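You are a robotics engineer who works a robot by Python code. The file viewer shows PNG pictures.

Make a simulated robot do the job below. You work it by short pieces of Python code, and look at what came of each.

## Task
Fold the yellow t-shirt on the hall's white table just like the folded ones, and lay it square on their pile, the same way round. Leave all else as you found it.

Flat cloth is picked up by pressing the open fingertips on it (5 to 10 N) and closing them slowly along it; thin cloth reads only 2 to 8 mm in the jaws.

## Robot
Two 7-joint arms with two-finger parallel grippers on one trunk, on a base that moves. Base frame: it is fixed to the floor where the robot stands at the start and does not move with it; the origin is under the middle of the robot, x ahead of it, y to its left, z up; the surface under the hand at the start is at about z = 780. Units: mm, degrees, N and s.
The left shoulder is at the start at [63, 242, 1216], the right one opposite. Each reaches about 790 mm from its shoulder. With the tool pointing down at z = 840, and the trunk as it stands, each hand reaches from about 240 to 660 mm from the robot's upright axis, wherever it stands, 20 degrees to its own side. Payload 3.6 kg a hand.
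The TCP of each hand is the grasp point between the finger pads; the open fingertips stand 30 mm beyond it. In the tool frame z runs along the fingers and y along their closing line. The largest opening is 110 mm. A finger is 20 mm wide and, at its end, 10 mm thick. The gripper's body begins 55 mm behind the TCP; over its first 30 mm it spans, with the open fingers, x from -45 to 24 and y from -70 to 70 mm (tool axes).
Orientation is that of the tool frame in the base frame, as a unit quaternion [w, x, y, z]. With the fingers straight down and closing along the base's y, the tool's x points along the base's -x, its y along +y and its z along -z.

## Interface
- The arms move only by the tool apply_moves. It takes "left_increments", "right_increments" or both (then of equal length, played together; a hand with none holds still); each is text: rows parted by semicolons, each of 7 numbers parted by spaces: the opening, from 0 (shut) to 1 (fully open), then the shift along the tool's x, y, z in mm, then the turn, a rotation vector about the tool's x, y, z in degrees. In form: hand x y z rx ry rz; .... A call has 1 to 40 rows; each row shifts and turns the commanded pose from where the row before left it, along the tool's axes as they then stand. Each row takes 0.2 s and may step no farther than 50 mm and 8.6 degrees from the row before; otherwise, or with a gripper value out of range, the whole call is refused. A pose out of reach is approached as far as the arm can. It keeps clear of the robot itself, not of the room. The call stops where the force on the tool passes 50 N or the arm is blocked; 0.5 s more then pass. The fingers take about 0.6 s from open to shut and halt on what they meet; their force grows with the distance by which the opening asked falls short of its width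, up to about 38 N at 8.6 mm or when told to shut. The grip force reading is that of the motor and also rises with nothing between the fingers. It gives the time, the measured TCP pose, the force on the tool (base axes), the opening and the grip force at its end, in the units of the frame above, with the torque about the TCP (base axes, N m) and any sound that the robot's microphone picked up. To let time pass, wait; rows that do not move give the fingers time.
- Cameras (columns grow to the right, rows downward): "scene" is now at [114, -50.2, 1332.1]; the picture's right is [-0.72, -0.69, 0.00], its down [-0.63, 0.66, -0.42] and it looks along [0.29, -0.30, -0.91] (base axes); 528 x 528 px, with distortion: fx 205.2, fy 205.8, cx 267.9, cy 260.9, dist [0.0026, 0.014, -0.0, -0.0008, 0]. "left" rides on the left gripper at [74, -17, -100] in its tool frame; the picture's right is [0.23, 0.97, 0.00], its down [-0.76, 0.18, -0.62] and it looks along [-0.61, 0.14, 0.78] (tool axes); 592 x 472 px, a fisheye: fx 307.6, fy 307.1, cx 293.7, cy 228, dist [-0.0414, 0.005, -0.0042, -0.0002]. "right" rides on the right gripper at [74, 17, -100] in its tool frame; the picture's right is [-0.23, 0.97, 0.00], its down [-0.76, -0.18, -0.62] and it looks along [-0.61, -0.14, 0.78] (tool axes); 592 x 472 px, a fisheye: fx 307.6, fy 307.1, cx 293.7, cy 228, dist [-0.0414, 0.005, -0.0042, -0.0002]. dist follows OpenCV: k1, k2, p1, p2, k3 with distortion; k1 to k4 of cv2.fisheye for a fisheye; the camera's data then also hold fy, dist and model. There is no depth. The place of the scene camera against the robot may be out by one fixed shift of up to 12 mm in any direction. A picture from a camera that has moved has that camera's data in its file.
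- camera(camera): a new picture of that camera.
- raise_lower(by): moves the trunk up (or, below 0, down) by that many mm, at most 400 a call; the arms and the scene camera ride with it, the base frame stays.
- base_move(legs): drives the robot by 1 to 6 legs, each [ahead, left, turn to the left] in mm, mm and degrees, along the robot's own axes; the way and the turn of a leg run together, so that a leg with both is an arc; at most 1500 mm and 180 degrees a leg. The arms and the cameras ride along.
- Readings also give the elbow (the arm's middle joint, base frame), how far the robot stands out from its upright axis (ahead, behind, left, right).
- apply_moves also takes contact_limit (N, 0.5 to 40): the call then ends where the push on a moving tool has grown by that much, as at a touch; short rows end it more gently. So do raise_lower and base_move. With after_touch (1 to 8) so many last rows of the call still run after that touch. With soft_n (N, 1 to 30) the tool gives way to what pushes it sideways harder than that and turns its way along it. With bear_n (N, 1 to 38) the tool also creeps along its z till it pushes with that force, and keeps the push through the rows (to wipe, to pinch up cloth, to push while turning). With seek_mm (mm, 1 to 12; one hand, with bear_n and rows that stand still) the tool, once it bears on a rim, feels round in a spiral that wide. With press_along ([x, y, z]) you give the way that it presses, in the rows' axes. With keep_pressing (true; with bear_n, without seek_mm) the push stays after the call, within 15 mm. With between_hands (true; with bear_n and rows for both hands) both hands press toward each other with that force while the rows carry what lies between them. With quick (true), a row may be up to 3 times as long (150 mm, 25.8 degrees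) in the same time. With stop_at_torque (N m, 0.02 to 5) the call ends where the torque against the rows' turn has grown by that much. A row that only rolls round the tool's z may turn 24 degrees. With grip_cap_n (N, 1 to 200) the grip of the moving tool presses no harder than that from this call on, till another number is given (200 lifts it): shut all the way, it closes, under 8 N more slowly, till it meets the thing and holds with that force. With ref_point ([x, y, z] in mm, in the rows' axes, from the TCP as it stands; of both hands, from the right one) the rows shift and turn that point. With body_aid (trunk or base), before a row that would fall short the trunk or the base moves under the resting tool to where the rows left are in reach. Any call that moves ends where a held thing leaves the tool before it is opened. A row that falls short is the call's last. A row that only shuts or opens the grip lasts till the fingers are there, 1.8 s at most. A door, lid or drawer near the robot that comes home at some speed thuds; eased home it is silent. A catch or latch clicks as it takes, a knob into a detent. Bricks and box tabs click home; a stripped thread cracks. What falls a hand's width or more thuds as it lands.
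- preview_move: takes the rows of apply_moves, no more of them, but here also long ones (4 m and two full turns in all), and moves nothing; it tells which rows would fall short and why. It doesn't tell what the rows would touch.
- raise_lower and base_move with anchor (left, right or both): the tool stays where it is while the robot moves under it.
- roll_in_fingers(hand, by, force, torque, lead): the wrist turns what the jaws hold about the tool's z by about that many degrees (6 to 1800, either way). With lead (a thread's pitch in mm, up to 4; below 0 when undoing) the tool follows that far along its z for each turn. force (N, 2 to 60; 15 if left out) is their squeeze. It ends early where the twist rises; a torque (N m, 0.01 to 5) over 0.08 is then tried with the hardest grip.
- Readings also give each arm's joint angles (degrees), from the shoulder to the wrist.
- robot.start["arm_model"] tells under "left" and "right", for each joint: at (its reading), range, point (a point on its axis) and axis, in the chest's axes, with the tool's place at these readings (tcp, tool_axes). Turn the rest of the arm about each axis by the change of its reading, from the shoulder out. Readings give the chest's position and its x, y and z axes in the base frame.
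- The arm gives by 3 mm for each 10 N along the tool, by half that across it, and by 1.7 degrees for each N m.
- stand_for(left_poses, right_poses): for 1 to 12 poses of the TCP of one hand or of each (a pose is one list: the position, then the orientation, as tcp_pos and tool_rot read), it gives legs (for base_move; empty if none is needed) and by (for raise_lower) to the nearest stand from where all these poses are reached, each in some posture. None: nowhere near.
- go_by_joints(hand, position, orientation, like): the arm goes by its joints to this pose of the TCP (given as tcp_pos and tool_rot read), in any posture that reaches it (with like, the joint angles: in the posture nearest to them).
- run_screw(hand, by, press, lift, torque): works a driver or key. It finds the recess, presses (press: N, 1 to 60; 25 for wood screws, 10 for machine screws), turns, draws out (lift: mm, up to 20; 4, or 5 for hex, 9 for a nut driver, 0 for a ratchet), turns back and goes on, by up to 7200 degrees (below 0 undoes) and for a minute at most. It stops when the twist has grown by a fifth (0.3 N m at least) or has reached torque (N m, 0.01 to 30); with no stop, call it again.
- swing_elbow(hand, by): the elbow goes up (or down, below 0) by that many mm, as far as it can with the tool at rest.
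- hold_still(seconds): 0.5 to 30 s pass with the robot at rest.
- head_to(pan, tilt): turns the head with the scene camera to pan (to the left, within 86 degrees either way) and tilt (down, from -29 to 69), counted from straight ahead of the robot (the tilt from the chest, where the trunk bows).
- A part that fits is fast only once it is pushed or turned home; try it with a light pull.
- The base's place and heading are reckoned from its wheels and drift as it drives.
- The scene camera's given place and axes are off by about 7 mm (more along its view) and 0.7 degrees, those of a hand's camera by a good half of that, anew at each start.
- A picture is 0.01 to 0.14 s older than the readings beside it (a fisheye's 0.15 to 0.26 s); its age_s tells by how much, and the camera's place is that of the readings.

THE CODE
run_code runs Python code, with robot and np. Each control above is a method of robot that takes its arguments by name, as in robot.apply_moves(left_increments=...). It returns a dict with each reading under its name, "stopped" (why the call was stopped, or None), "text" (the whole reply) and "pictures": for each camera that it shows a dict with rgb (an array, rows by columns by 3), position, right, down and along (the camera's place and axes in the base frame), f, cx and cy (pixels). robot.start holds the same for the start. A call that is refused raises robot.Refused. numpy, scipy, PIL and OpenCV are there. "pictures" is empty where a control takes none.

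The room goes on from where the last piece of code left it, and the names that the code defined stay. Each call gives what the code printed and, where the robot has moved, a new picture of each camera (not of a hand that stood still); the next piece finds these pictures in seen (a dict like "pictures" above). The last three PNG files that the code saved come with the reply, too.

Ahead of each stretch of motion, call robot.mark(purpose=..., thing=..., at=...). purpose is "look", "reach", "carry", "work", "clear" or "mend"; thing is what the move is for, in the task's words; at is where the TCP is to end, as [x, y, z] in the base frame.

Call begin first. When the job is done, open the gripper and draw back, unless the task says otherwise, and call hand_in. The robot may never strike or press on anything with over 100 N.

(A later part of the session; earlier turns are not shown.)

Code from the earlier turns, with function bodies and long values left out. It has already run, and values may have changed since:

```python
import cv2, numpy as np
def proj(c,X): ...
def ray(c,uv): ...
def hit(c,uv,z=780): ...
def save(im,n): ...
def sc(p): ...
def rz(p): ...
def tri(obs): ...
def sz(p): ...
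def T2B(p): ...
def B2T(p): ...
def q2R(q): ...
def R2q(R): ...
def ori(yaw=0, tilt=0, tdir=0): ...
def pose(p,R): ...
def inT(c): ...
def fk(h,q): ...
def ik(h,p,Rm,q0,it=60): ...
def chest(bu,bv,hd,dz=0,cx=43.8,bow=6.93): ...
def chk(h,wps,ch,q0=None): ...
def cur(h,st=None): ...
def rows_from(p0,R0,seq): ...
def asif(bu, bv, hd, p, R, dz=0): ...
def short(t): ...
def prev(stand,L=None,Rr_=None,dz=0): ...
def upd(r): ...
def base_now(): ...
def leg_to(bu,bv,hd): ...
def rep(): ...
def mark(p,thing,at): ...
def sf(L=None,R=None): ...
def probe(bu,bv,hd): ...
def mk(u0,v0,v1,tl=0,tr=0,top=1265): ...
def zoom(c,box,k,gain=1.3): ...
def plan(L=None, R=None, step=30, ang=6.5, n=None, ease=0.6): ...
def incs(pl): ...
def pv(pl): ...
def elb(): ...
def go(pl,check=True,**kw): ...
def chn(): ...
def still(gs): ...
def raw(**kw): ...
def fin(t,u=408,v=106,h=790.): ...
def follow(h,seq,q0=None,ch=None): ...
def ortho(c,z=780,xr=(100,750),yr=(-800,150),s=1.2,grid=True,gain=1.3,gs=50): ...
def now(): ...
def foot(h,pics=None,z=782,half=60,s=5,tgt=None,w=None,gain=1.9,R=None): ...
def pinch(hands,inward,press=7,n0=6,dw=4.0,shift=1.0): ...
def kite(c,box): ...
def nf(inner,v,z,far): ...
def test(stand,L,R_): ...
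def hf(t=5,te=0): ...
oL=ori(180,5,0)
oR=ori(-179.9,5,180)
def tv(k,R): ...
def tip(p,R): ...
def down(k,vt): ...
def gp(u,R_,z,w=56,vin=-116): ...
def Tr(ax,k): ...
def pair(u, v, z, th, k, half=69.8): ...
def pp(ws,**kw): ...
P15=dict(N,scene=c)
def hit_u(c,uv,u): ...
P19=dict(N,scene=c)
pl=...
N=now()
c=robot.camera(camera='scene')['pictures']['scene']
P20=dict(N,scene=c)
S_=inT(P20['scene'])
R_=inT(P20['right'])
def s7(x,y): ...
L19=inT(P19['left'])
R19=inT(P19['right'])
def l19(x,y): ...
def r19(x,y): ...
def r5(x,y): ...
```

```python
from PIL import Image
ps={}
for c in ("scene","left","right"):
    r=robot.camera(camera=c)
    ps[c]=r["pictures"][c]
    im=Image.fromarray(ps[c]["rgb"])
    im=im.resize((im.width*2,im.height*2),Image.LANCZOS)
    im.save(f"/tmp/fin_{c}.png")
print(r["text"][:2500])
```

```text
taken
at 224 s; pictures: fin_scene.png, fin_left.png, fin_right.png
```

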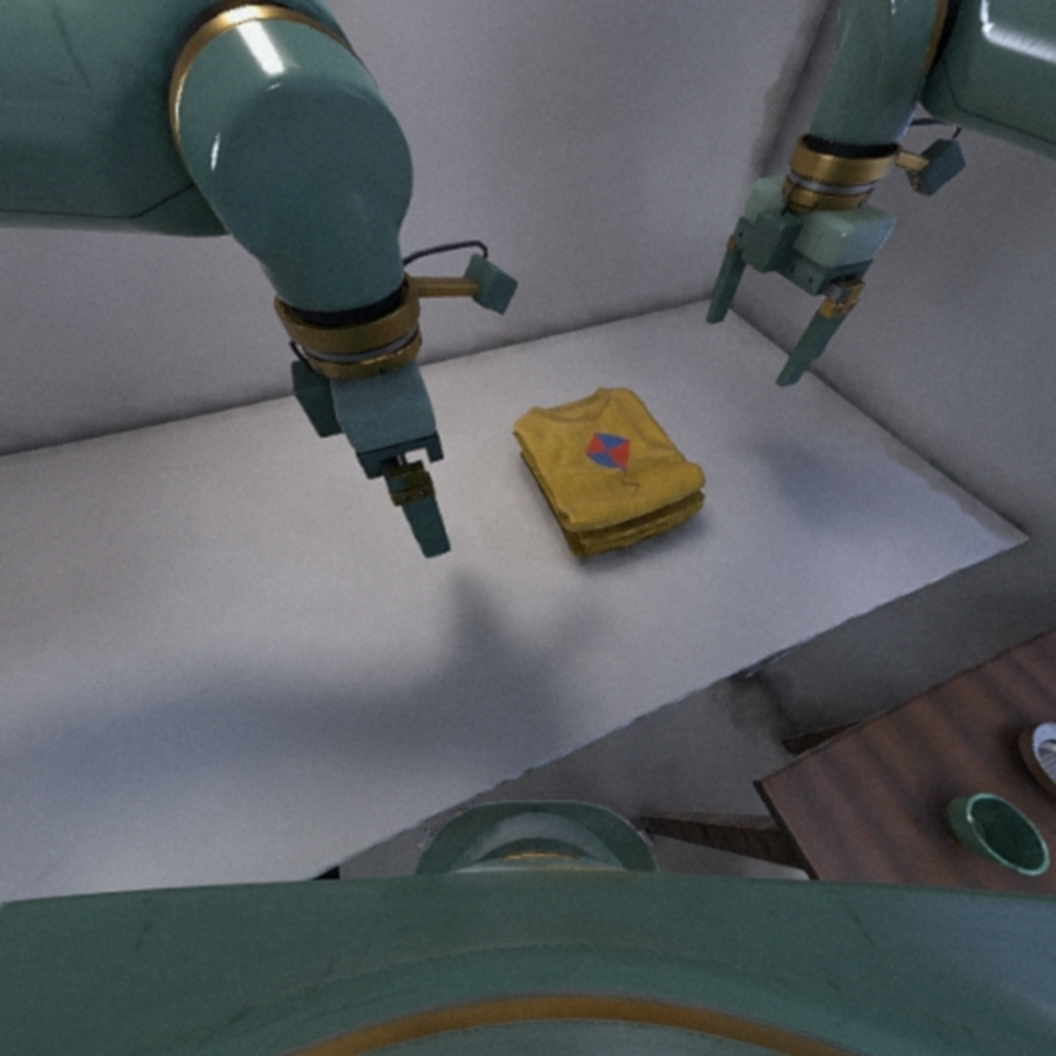

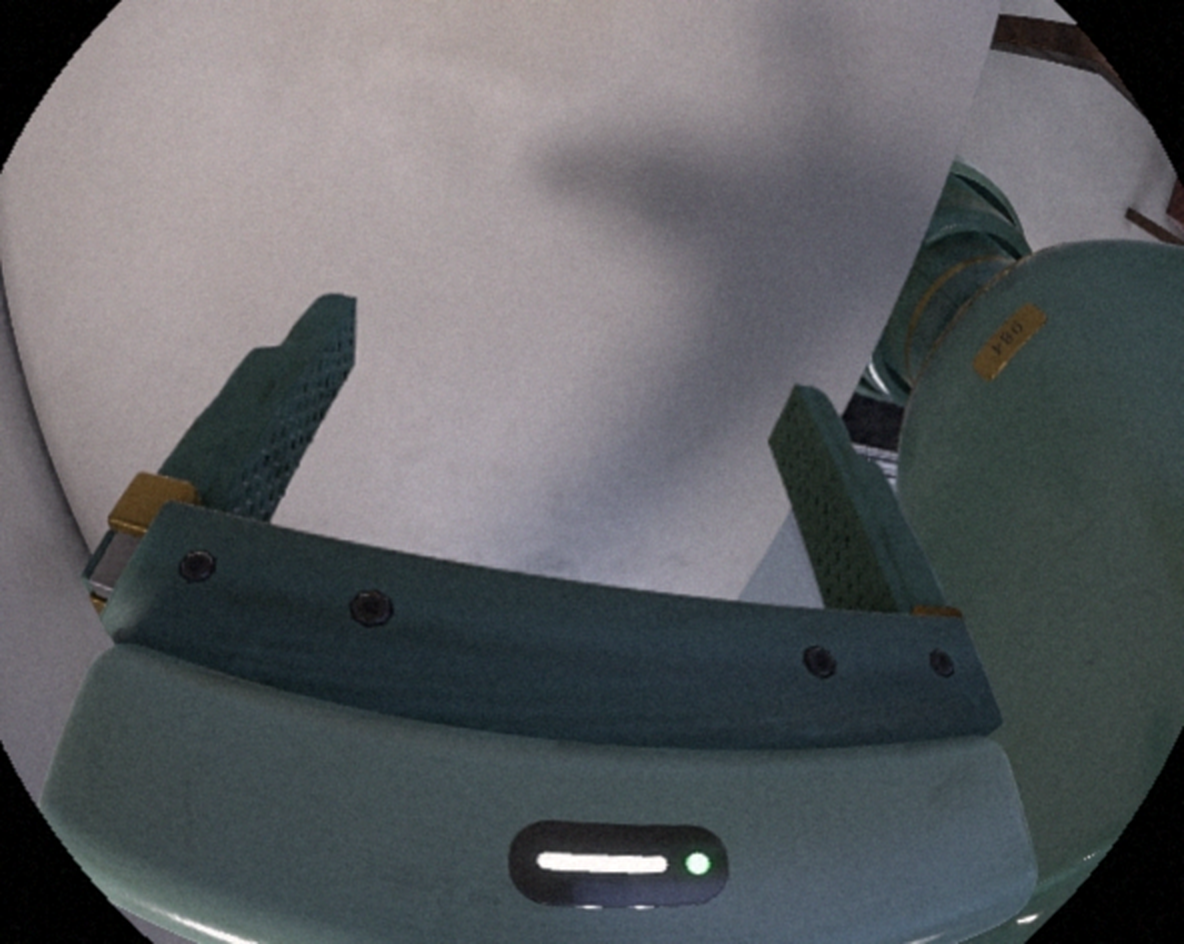

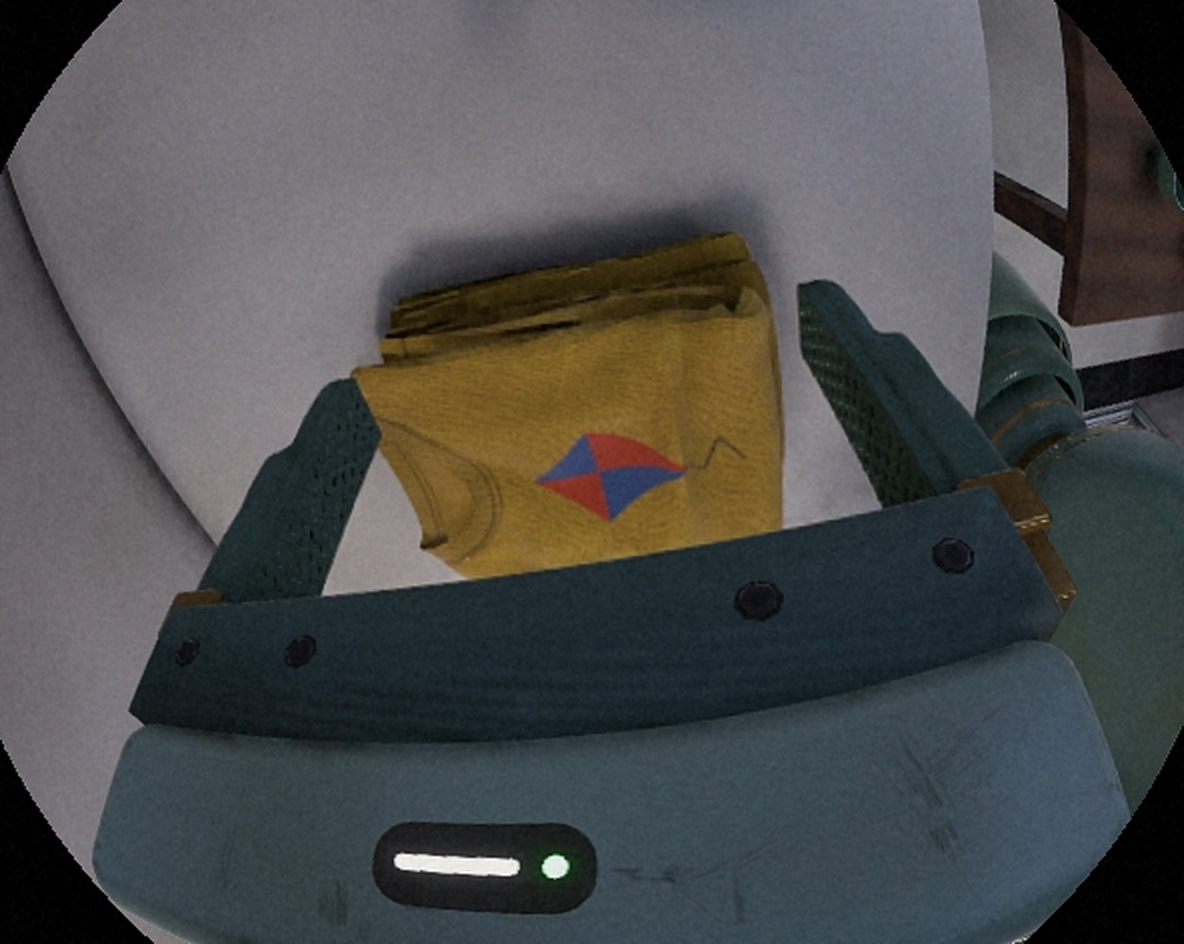

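```python
import cv2
def avg(c,n=4):
    a=[robot.camera(camera=c)["pictures"][c]["rgb"].astype(float) for _ in range(n)]
    return np.mean(a,0)
s=avg("scene"); r_=avg("right")
def crop(a,x0,y0,x1,y1,k,g=1.4):
    b=np.clip(a[y0:y1,x0:x1]*g,0,255).astype(np.uint8)
    return Image.fromarray(b).resize(((x1-x0)*k,(y1-y0)*k),Image.BICUBIC)
crop(s,245,180,365,290,8).save("/tmp/z_scene.png")
crop(r_,160,100,410,300,4).save("/tmp/z_right.png")
```

```text
at 224 s; pictures: z_scene.png, z_right.png
```

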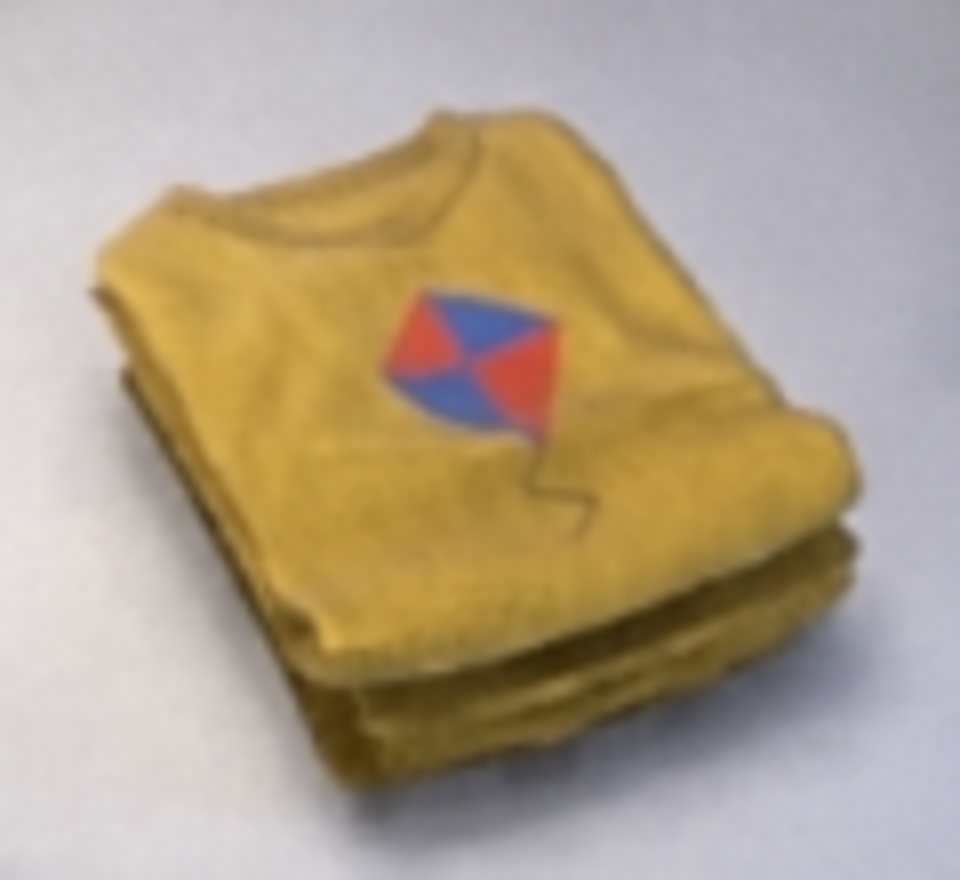

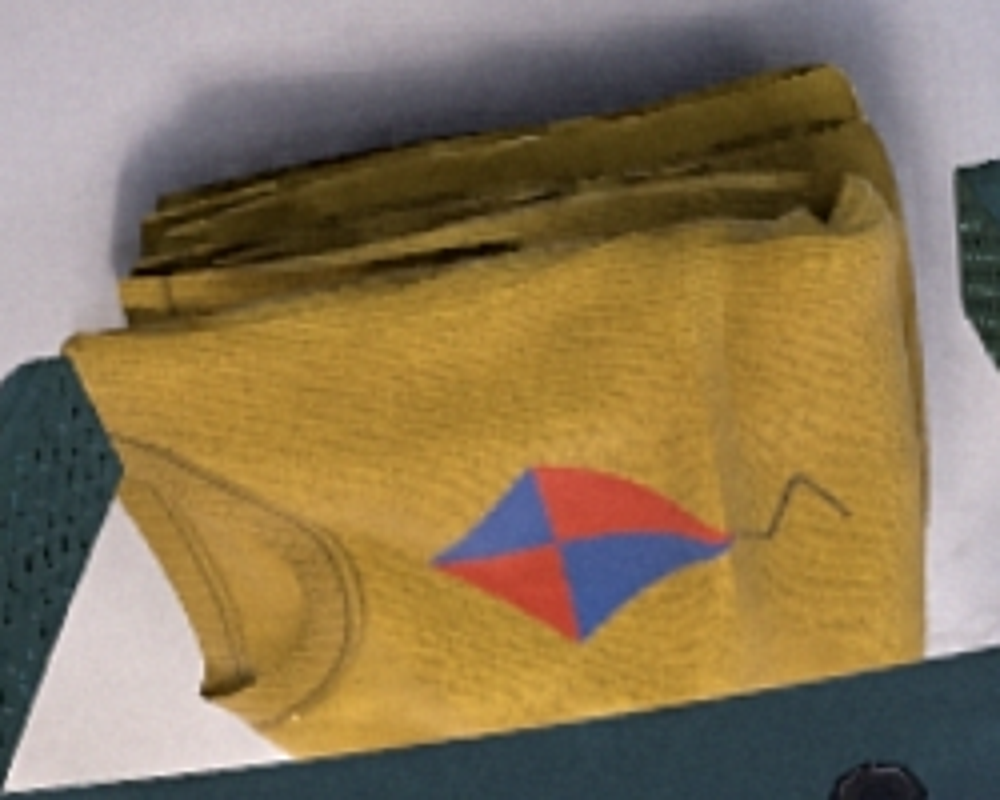

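Request:
hand_in()

```text
Handed in.
```

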